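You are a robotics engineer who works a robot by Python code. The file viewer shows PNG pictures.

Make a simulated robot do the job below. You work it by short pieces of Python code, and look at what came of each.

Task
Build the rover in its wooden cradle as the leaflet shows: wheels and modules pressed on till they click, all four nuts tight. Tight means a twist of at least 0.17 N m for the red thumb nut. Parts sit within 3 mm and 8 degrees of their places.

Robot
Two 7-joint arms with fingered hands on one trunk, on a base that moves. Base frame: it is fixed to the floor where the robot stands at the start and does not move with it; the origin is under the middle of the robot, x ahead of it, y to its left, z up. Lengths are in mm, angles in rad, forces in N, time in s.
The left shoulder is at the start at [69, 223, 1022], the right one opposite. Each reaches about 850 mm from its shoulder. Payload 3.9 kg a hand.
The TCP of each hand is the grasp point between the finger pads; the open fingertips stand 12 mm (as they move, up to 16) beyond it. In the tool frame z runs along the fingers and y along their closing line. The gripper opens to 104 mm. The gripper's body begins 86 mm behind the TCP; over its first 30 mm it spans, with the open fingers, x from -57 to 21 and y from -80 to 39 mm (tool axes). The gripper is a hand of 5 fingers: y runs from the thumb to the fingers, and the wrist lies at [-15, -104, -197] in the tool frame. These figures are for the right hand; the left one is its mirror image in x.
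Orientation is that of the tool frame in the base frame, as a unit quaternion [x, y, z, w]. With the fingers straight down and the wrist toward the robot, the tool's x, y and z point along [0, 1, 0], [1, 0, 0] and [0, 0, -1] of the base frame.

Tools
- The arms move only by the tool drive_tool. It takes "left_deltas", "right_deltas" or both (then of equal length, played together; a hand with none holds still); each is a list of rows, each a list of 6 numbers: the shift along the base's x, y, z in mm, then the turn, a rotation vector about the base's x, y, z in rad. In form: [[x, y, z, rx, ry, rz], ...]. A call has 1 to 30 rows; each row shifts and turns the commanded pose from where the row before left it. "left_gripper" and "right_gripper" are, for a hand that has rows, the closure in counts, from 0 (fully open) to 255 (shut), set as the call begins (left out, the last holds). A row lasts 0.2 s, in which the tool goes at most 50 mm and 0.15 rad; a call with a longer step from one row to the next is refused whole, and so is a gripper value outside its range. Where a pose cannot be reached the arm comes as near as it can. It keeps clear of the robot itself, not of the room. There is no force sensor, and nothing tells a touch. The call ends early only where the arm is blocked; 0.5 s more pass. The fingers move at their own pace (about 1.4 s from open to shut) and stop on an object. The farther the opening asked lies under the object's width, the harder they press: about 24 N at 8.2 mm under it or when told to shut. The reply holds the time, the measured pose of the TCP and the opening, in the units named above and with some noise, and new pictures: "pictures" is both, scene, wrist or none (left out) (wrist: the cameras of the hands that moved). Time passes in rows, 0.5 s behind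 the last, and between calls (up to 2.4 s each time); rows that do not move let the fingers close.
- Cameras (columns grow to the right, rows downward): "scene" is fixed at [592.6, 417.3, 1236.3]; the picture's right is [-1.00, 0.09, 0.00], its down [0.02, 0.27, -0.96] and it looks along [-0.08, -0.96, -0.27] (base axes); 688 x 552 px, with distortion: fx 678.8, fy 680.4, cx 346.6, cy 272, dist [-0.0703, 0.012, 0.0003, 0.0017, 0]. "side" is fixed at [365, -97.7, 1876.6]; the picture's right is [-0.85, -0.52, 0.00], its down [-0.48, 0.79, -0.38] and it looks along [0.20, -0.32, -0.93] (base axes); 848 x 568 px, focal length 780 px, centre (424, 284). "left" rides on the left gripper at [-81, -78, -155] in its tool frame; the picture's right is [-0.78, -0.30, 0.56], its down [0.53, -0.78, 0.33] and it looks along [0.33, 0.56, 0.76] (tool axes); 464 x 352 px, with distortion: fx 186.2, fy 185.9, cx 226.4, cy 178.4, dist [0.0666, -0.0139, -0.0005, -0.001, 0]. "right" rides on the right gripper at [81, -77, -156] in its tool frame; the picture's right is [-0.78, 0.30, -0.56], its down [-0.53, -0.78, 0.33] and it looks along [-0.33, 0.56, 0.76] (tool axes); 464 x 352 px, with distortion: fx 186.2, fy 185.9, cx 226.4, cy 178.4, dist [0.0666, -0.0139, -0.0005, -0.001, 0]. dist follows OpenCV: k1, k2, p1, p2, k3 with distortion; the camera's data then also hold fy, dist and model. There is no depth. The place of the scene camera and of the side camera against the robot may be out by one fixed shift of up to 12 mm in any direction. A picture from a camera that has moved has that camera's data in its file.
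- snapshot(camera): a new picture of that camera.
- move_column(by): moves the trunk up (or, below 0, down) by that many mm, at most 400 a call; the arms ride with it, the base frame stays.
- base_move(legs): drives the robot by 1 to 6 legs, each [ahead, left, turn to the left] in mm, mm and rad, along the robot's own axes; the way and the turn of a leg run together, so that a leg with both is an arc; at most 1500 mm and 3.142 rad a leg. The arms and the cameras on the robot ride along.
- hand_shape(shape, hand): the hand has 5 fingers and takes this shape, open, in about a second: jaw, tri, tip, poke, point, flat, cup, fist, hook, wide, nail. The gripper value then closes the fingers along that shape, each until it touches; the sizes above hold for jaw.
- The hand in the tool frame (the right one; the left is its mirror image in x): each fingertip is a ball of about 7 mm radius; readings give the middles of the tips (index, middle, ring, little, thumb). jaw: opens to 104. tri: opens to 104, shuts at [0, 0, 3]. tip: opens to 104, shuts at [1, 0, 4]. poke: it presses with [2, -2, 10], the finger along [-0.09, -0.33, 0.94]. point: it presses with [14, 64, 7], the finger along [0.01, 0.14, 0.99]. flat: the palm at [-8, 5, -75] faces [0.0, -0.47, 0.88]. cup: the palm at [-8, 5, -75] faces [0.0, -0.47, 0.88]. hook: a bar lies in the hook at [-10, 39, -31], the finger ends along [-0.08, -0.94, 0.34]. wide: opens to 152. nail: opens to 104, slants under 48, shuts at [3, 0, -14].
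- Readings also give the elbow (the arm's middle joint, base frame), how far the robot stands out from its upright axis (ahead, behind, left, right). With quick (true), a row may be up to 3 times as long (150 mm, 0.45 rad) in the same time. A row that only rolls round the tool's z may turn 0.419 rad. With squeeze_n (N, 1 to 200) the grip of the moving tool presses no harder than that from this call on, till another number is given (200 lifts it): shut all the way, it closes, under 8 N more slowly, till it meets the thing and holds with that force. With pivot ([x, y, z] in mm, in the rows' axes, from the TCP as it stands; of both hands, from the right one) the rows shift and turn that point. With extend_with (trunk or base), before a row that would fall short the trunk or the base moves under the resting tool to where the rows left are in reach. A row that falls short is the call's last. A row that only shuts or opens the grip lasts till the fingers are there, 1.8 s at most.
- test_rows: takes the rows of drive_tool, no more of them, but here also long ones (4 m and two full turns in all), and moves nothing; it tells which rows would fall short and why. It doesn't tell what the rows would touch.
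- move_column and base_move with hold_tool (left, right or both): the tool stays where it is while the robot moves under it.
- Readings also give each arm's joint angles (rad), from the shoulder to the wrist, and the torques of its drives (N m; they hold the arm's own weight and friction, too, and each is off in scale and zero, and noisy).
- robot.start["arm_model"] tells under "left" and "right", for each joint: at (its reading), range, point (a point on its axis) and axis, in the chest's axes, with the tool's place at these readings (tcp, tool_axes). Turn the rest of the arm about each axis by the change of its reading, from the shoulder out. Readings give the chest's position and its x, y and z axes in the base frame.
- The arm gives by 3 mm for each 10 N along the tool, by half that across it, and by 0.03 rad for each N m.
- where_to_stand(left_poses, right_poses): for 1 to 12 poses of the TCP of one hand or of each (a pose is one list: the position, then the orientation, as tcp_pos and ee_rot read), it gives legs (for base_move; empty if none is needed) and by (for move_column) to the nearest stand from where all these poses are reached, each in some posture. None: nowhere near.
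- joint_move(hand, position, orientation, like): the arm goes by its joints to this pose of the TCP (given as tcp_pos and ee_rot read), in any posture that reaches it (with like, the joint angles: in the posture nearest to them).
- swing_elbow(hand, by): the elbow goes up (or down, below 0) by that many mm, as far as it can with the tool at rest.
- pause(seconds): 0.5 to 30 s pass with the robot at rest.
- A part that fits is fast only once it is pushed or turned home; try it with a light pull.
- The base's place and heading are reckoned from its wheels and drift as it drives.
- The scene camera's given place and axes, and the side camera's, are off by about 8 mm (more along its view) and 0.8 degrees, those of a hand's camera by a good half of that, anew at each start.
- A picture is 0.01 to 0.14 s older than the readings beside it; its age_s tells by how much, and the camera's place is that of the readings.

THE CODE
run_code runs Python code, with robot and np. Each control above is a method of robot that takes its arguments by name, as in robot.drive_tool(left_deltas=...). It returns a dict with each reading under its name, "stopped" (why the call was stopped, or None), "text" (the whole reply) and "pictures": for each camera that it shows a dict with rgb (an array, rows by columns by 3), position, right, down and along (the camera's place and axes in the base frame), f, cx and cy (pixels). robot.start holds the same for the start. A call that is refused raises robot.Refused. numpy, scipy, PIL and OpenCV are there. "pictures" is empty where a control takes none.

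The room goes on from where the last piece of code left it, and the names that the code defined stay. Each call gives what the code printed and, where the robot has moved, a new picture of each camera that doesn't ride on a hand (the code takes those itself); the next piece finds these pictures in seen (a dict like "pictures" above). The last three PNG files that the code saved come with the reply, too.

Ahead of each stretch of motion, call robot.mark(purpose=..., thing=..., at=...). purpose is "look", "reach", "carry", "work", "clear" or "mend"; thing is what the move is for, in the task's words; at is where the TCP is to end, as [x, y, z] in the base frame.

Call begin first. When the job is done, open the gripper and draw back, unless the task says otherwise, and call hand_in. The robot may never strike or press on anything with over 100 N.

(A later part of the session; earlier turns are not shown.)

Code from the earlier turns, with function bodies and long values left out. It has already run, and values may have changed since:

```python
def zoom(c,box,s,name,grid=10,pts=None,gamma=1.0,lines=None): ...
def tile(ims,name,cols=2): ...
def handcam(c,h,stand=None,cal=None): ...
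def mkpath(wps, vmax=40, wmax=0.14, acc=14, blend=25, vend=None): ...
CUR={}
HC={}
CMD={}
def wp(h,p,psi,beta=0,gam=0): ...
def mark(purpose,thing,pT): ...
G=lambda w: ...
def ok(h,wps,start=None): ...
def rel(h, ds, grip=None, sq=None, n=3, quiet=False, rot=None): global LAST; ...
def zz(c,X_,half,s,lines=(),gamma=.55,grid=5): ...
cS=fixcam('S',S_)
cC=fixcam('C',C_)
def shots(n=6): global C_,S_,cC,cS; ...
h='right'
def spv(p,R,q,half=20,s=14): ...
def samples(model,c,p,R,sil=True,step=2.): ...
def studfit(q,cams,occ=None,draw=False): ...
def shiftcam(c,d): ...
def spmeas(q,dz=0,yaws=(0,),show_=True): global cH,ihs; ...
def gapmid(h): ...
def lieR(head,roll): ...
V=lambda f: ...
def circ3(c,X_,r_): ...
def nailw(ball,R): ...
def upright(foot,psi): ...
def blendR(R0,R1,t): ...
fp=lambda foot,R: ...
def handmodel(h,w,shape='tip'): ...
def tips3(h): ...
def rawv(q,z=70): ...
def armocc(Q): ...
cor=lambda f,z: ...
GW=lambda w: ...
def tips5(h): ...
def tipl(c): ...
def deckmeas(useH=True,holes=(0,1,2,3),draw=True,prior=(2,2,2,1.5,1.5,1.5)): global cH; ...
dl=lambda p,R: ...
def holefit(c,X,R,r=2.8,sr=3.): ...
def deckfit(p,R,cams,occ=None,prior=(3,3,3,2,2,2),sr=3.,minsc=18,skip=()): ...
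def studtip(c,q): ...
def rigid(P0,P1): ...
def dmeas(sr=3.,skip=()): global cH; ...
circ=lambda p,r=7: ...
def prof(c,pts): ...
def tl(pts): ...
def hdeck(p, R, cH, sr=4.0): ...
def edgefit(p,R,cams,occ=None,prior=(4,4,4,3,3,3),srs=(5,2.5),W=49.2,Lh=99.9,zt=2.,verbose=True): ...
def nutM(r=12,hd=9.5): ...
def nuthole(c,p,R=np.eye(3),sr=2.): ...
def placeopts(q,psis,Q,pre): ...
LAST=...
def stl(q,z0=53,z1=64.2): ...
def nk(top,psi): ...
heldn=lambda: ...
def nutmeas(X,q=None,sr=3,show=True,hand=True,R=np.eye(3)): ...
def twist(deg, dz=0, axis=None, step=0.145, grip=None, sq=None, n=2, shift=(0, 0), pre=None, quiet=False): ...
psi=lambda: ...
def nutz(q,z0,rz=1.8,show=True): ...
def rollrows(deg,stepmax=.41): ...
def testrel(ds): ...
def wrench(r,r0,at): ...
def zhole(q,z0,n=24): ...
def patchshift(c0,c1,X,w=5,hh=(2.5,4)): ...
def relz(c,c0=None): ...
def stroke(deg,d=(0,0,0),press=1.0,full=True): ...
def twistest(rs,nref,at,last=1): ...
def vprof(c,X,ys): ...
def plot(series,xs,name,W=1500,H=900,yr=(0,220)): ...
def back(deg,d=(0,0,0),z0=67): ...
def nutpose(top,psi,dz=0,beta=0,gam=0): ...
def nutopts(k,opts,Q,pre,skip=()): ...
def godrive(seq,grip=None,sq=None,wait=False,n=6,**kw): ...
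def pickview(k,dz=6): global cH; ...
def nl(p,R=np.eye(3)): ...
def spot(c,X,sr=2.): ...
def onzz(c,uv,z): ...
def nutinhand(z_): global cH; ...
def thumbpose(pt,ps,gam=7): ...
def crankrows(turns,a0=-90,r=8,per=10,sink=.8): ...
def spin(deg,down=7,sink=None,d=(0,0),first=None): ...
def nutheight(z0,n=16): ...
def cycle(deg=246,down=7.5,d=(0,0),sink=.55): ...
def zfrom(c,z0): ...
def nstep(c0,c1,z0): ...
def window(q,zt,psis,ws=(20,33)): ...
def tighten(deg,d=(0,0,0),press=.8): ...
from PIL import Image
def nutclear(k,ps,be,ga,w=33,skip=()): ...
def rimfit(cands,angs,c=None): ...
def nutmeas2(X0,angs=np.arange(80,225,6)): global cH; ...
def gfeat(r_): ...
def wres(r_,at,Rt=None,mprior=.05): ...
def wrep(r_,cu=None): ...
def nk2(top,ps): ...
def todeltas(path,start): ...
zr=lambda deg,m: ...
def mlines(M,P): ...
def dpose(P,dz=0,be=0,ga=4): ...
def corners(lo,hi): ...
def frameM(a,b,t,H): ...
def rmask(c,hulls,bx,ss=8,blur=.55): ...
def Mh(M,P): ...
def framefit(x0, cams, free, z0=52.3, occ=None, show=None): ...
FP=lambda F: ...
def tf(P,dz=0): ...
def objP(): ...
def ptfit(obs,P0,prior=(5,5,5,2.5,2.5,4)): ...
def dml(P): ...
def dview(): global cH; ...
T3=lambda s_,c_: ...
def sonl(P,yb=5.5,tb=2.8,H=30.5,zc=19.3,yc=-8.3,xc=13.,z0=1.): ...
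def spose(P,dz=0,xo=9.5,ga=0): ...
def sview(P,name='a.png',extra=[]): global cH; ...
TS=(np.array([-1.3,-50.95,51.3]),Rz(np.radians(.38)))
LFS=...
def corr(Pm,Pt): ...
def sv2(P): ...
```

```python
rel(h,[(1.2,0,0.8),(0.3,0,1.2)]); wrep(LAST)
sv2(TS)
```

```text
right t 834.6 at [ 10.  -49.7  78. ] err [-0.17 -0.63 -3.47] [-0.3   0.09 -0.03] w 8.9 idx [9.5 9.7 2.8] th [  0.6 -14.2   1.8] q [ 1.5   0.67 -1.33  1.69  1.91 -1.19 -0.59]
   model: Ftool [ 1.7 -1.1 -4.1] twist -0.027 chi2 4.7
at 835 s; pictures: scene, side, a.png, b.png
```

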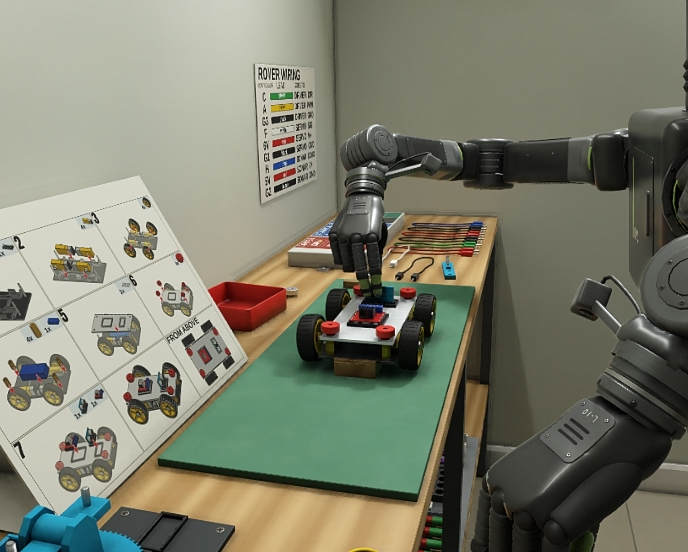

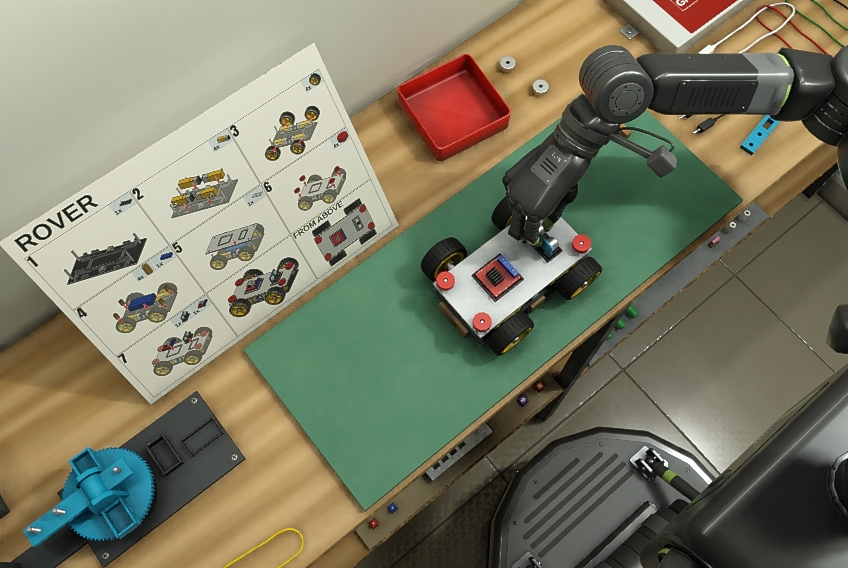

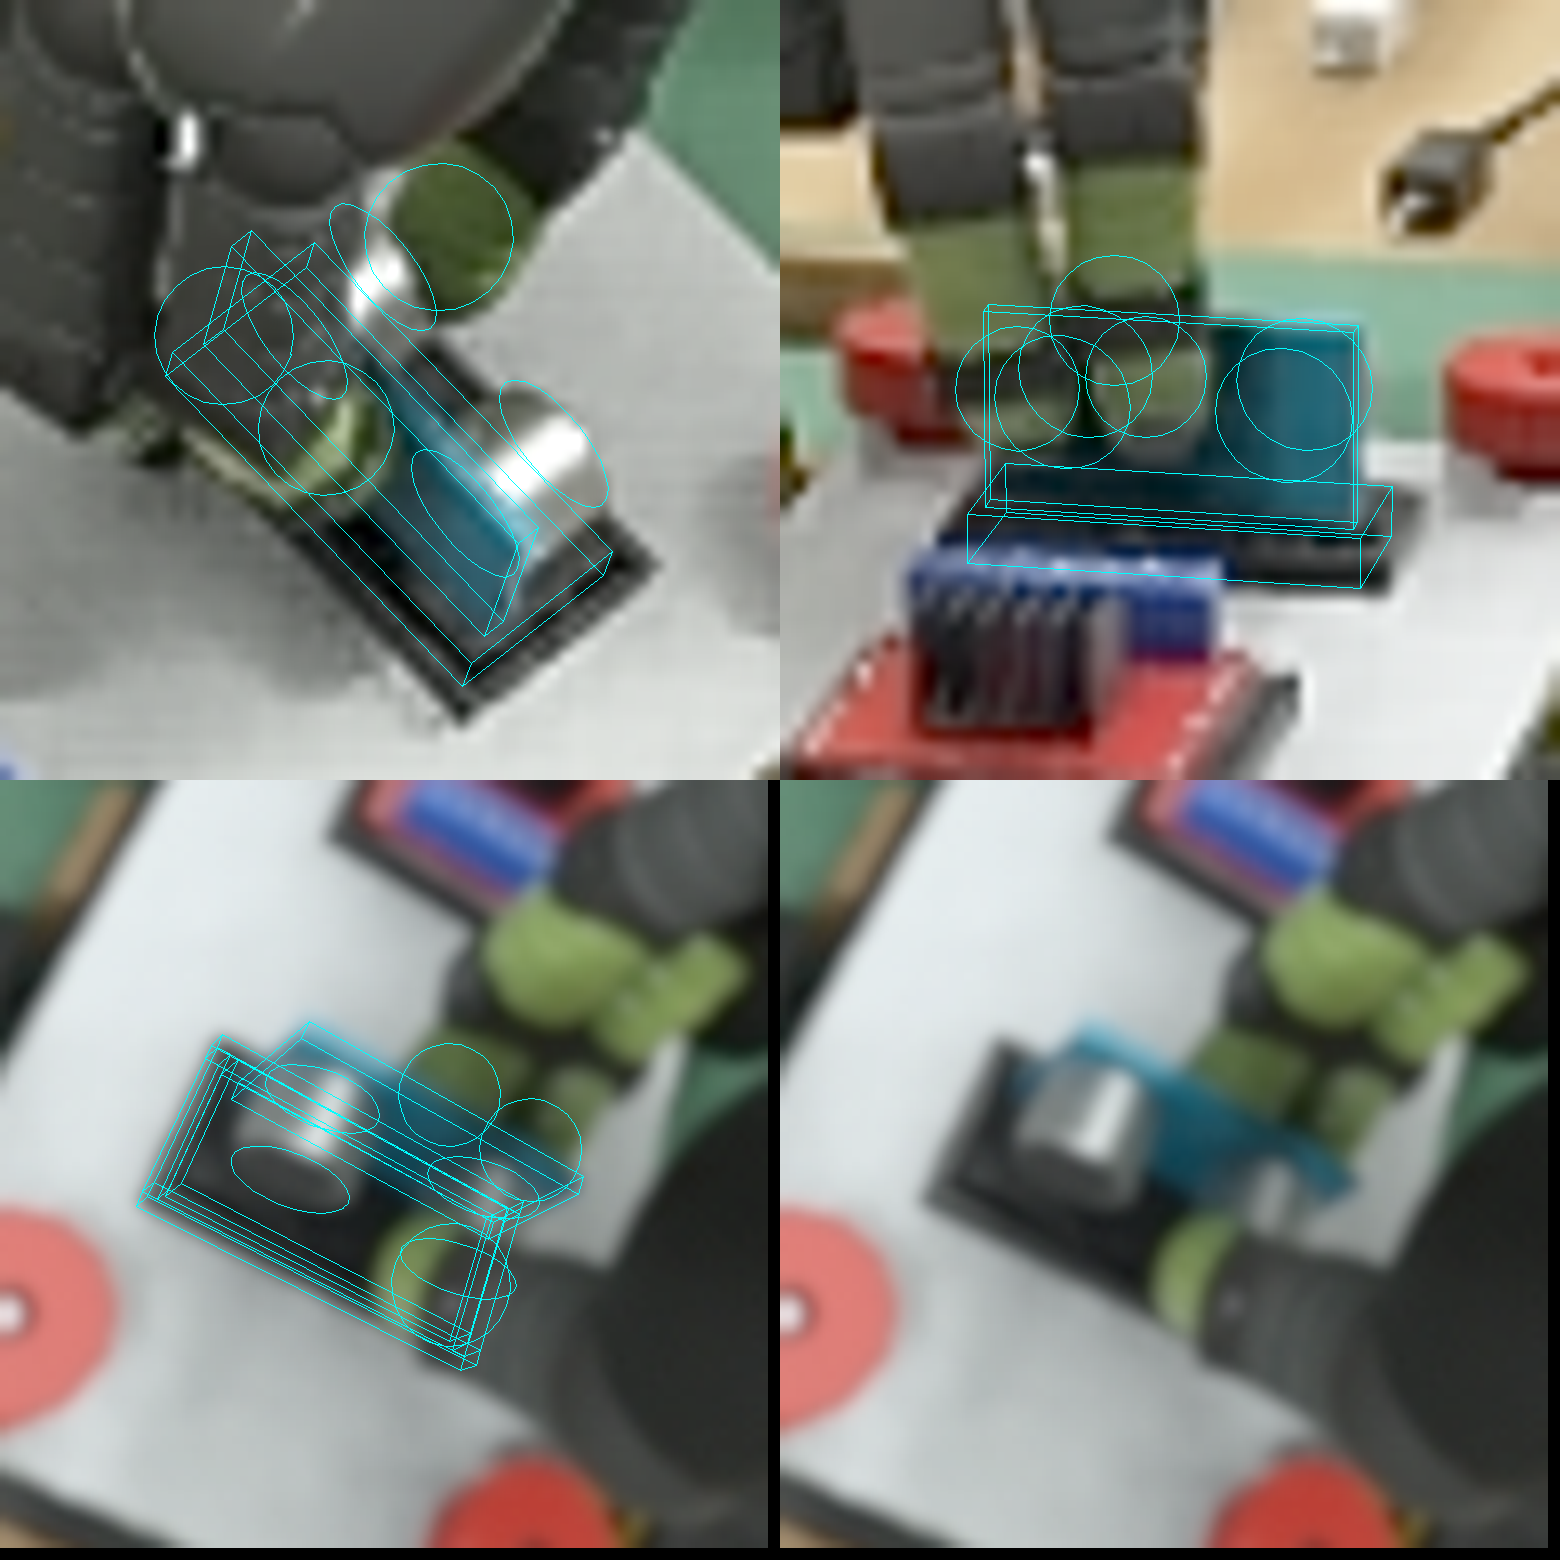

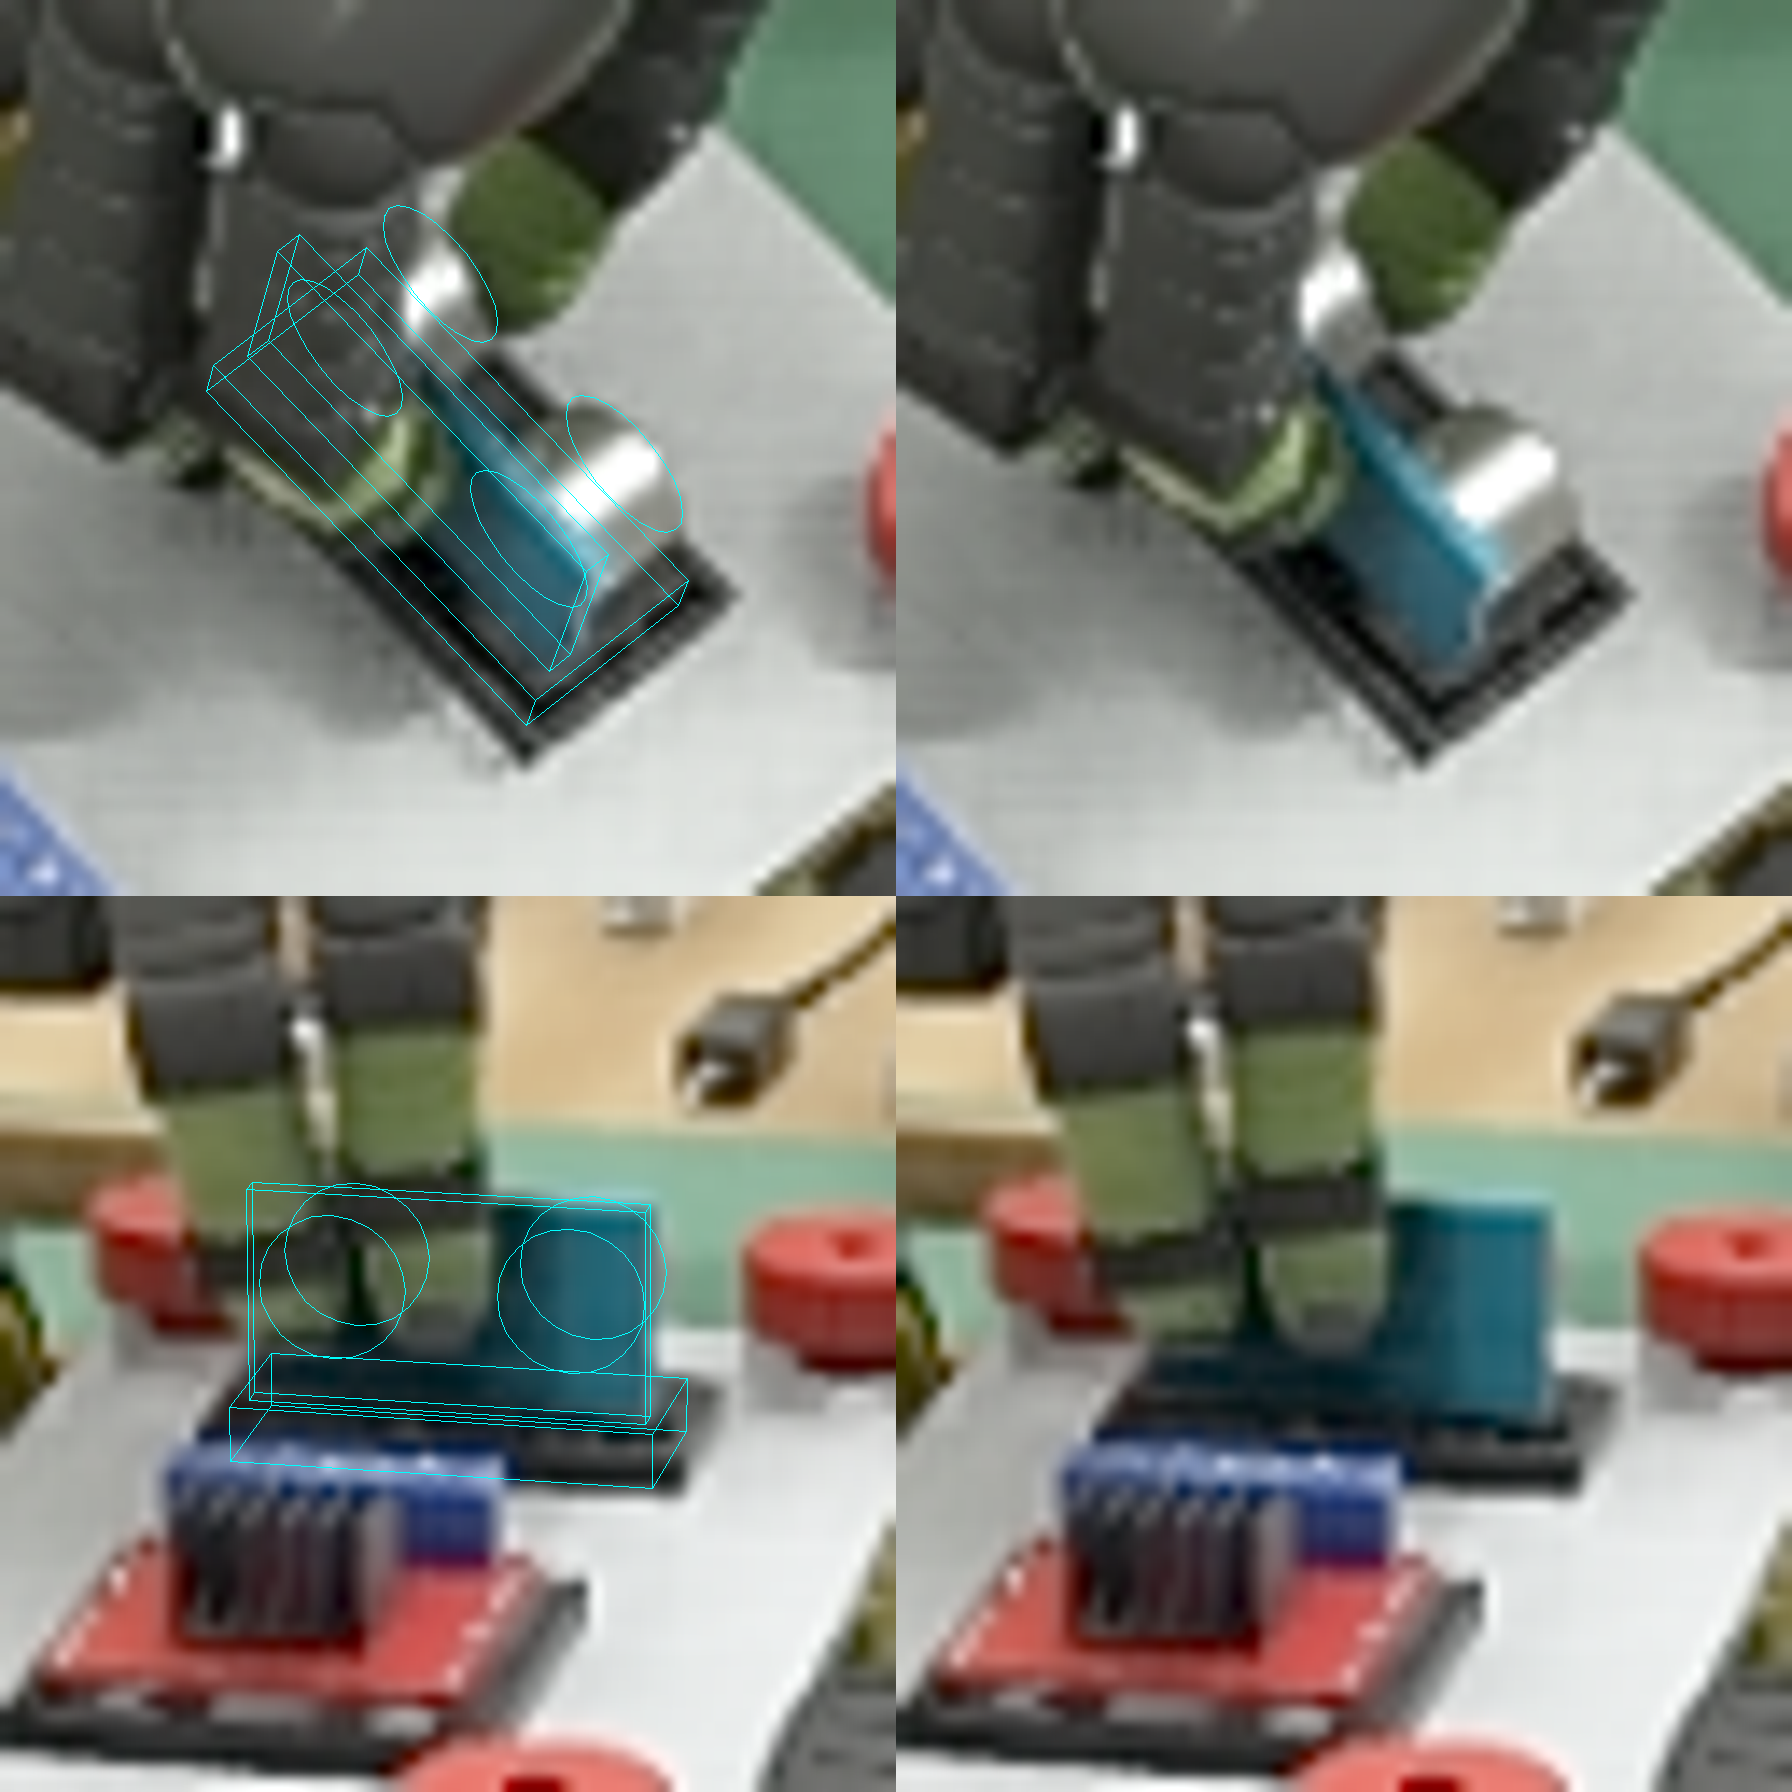

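```python
mark('clear','sonar module',CUR[h][0]+[0,0,45])
rel(h,[(0,0,-3),(0,0,0),(0,0,0)],grip=G(32),sq=200); wrep(LAST)
print(psi())
```

```text
right t 835.7 at [ 10.3 -49.6  77.7] err [ 0.09 -0.53 -0.71] [-0.24 -0.05  0.01] w 30.8 idx [ 8.8 21.9  4. ] th [  0.  -24.3   3. ] q [ 1.5   0.67 -1.33  1.69  1.91 -1.18 -0.59]
   model: Ftool [ 0.1  0.1 -0. ] twist -0.015 chi2 1.4
90.11356835280525
at 836 s; pictures: scene, side
```

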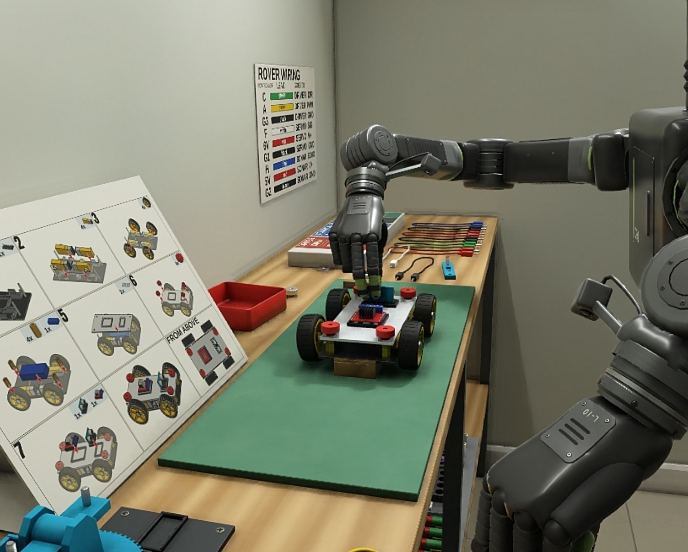

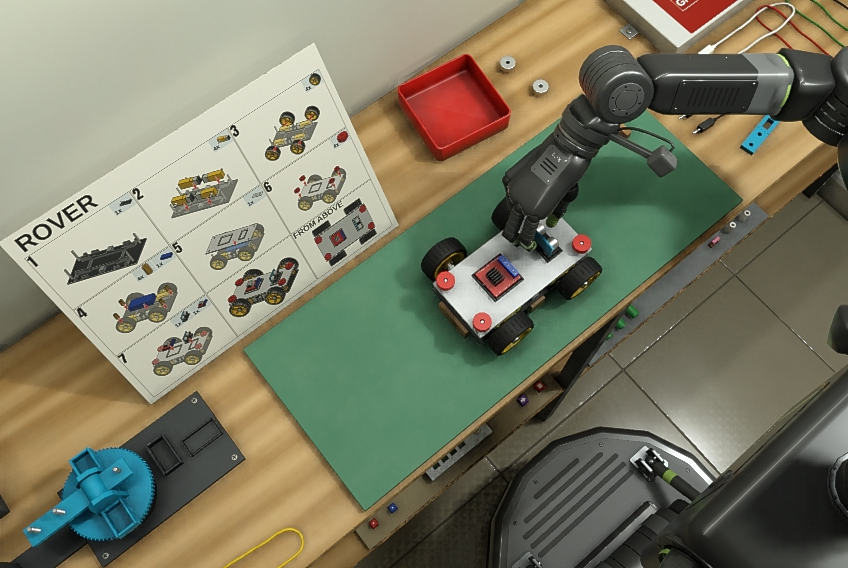

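```python
s0=CMD[h]
seq=[s0,(s0[0]+[0,0,50],s0[1]),wp(h,[-15,-110,175],82),wp(h,[-70,-250,200],65)]
path=mkpath(seq); print(len(path),ok(h,path,s0))
print([tuple(np.round(p[0]).astype(int)) for p in path])
```

```text
10 True
[(np.int64(10), np.int64(-49), np.int64(92)), (np.int64(10), np.int64(-50), np.int64(118)), (np.int64(1), np.int64(-71), np.int64(145)), (np.int64(-11), np.int64(-100), np.int64(167)), (np.int64(-24), np.int64(-133), np.int64(179)), (np.int64(-38), np.int64(-168), np.int64(185)), (np.int64(-51), np.int64(-202), np.int64(191)), (np.int64(-61), np.int64(-227), np.int64(196)), (np.int64(-67), np.int64(-243), np.int64(199)), (np.int64(-70), np.int64(-250), np.int64(200))]
at 836 s; pictures: scene, side
```

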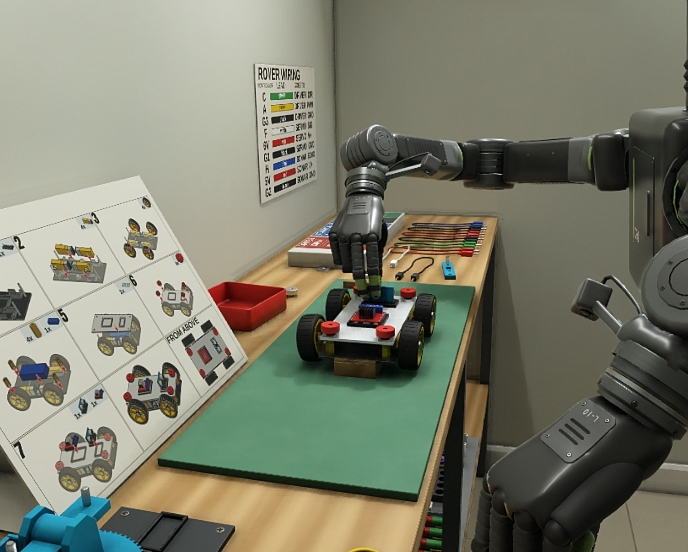

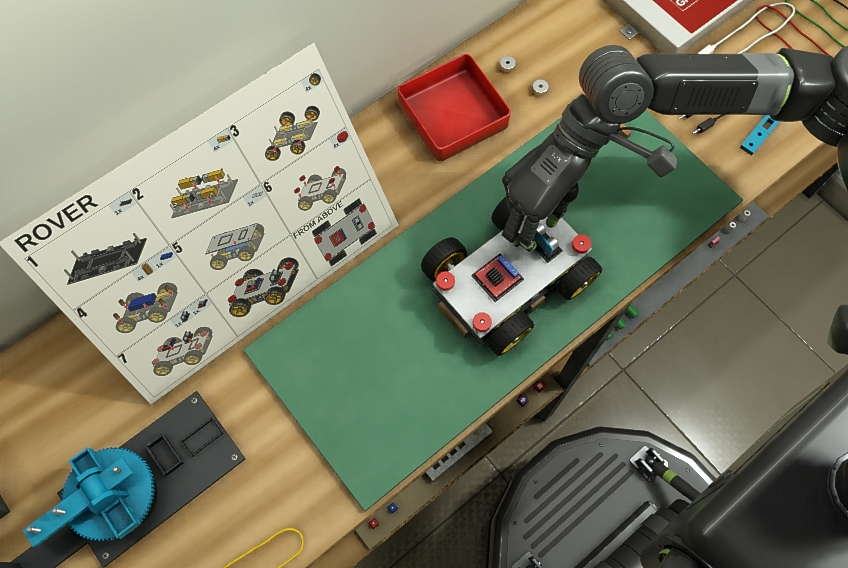

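```python
mark('clear','sonar module',seq[-1][0])
godrive(seq,grip=0)
shots(24); cH=handcam(HC[h],h)
X0=np.array([0,0,45.])
tile([zz(cS,X0,105,4,gamma=.75,grid=0),zz(cC,X0,105,4,gamma=.65,grid=0)],'a.png')
Xc=np.array([-1.3,-51,62])
tile([zz(cS,Xc,32,14,lines=sonl(TS)+LFS,gamma=.7,grid=0),zz(cS,Xc,32,14,gamma=.7,grid=0),zz(cC,Xc,32,14,lines=sonl(TS),gamma=.6,grid=0),zz(cC,Xc,32,14,gamma=.6,grid=0)],'b.png')
```

```text
right t 838.8 at [ -70.8 -249.7  200. ] err [-0.84  0.33 -0.03] [-0.1   0.23  0.13] w 98.6 idx [ 9.2 57.8  3.5] th [ -0.1 -60.2   1.9] q [ 1.71  1.34 -1.16  2.06  2.03 -1.36 -0.33]
at 839 s; pictures: scene, side, a.png, b.png
```

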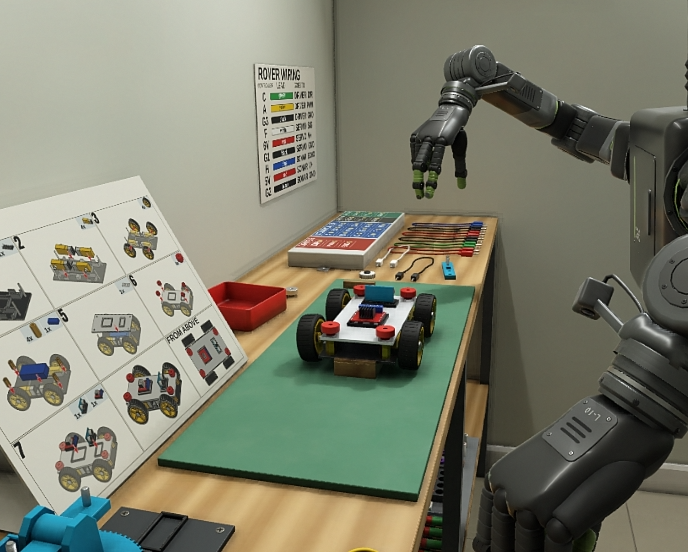

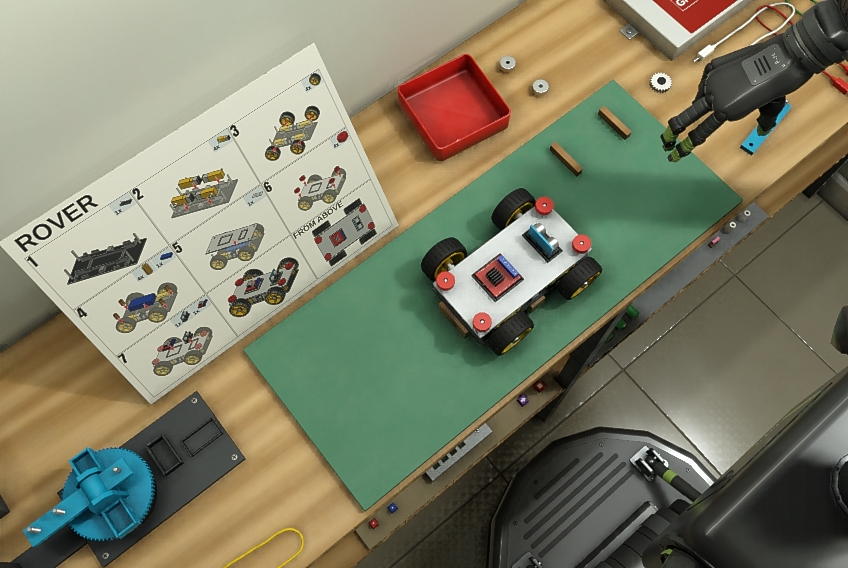

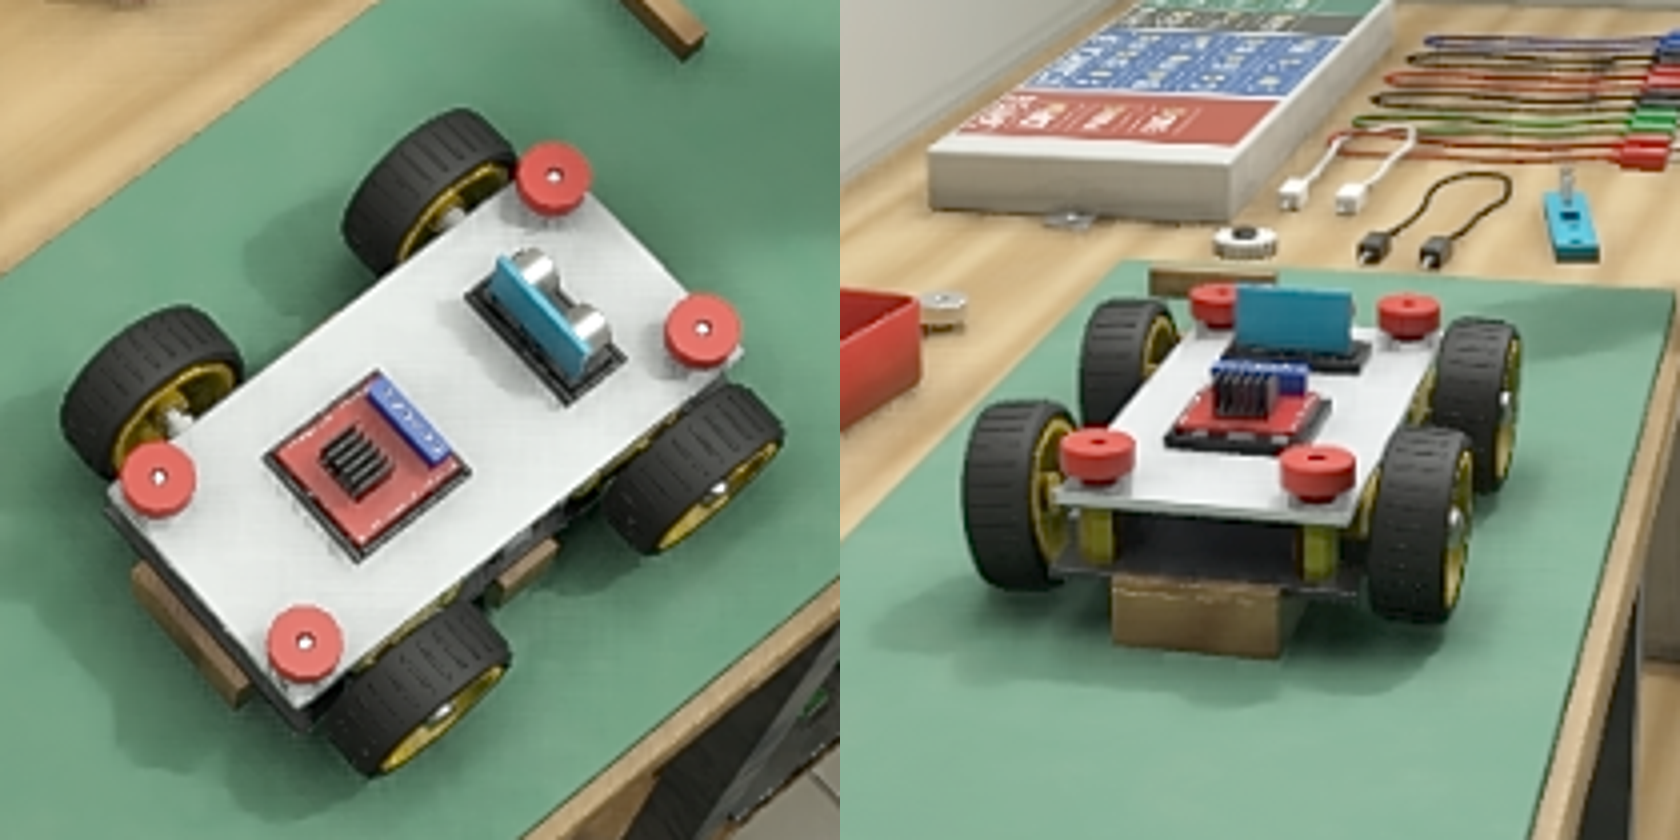

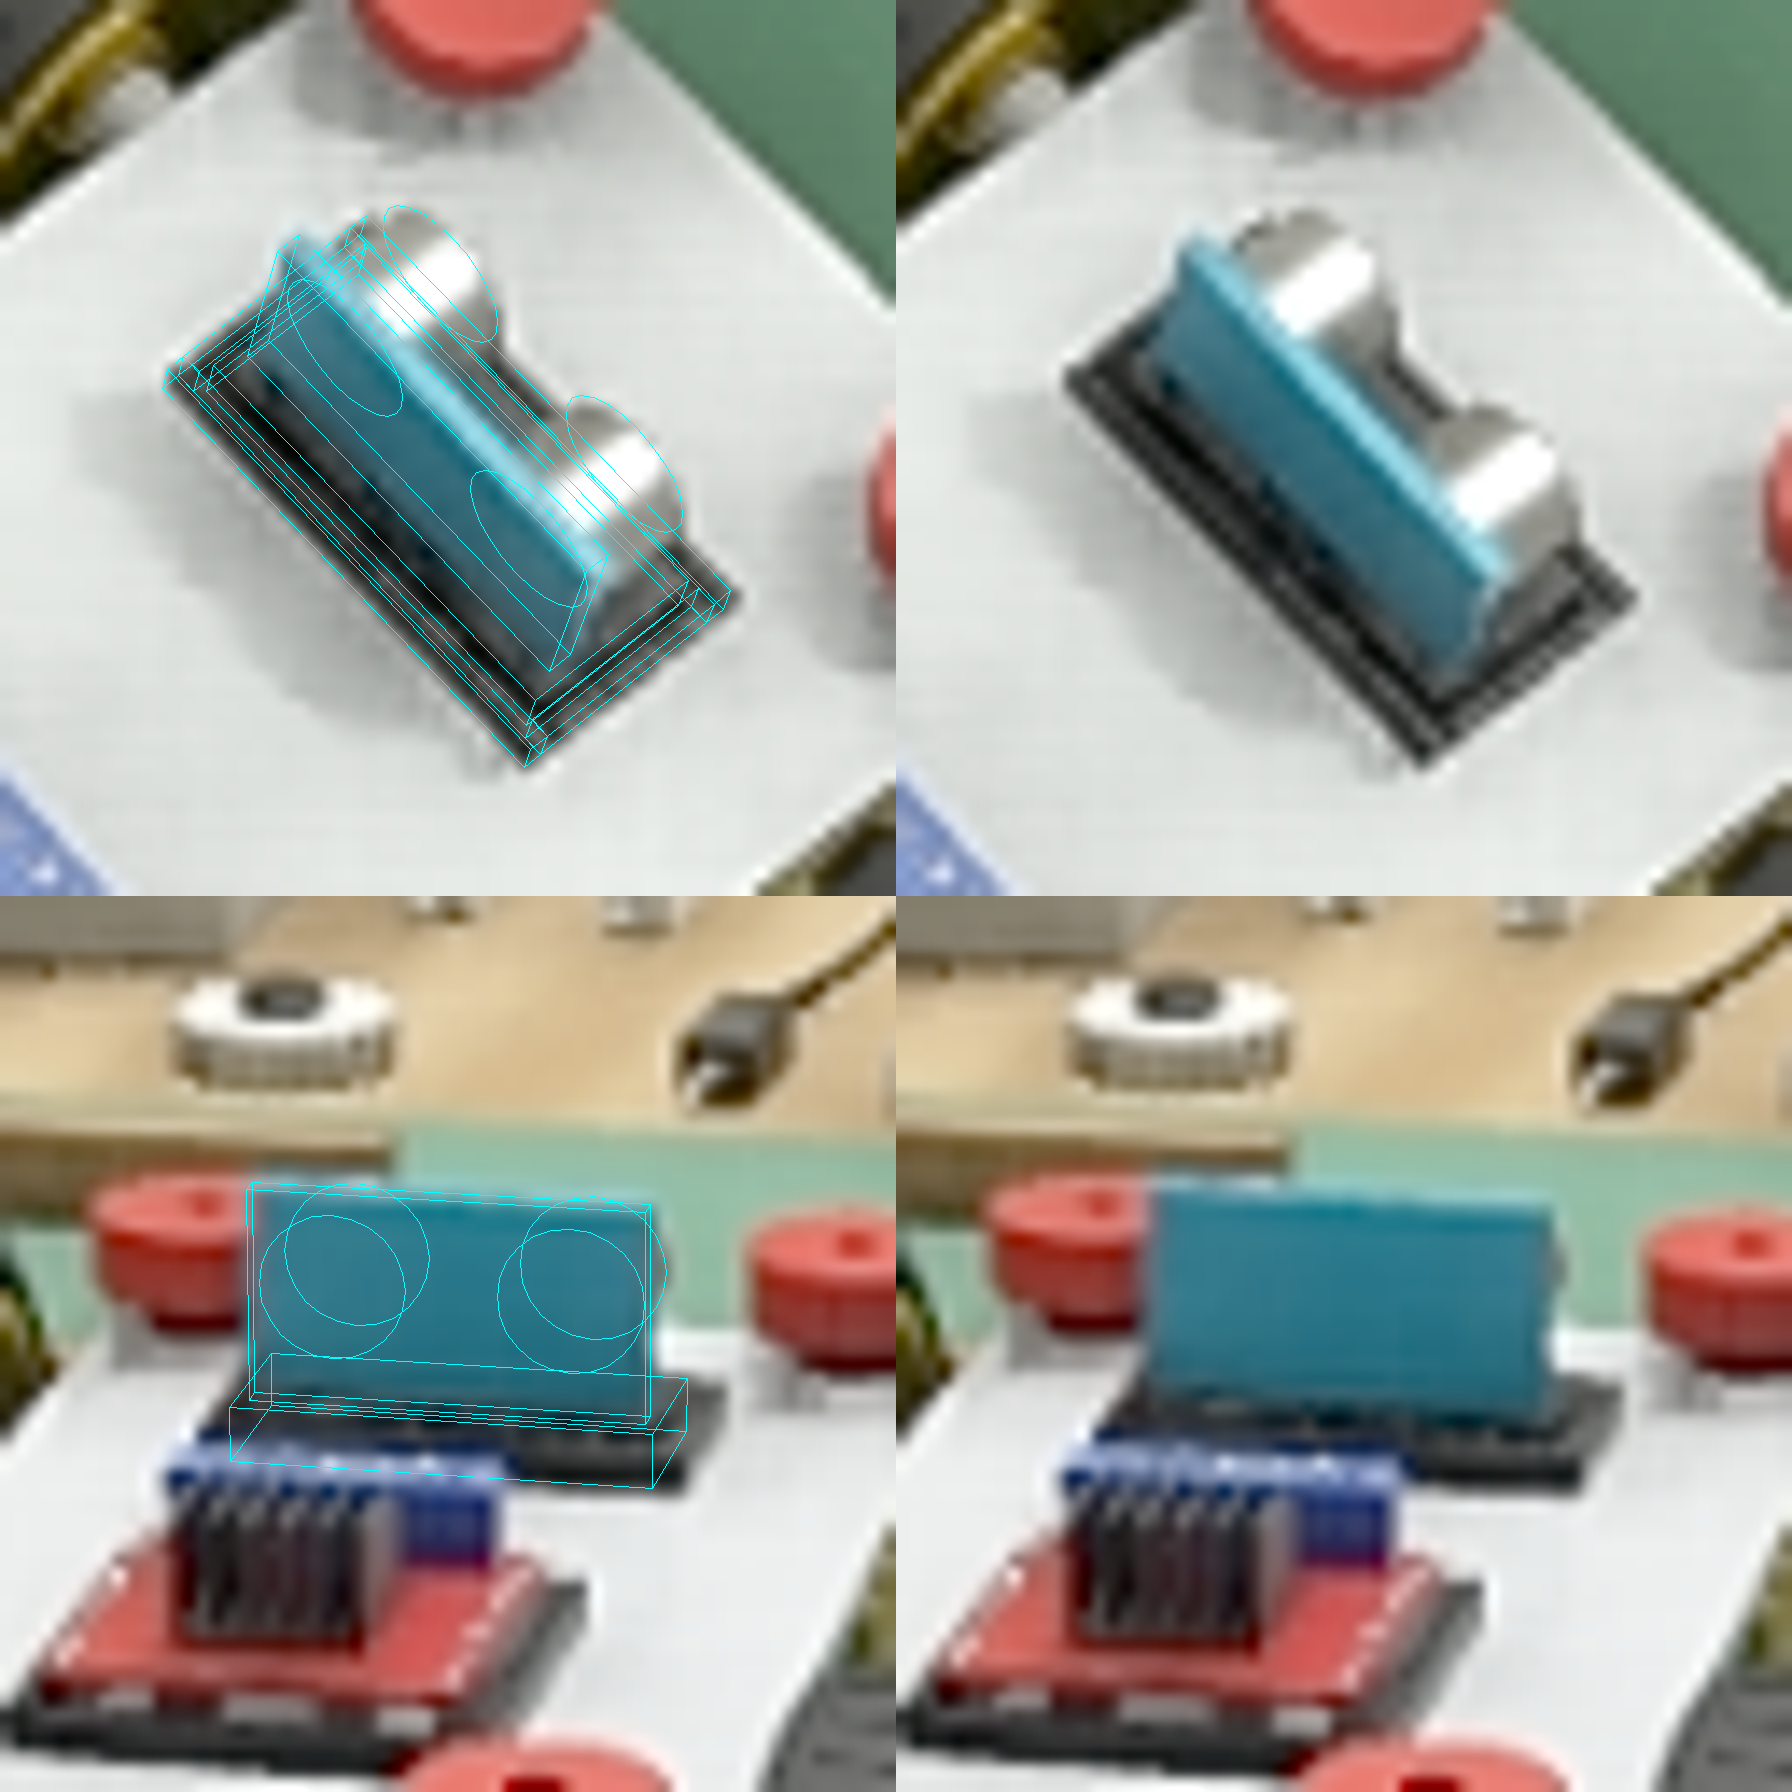

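```python
S0=robot.start['pictures']
a=Image.fromarray(S0['side']['rgb']); b=Image.fromarray(cS['rgb'])
im=Image.new('RGB',(848*2,568+552)); im.paste(a,(0,0)); im.paste(b,(848,0)); im.paste(Image.fromarray(S0['scene']['rgb']),(0,568)); im.paste(Image.fromarray(cC['rgb']),(848,568)); im.save('a.png')
tile([zoom(cS,(290,180,400,290),8,None,grid=0,gamma=.9),zoom(cS,(210,235,320,345),8,None,grid=0,gamma=.8),zoom(cS,(125,285,235,395),8,None,grid=0),zoom(cC,(105,300,245,440),6.28,None,grid=0,gamma=.8)],'b.png')
c_=handcam(HC[h],h)
zz(c_,np.array([0,0,30.]),80,9,gamma=.7,grid=0).save('c.png')
```

```text
at 839 s; pictures: a.png, b.png, c.png
```

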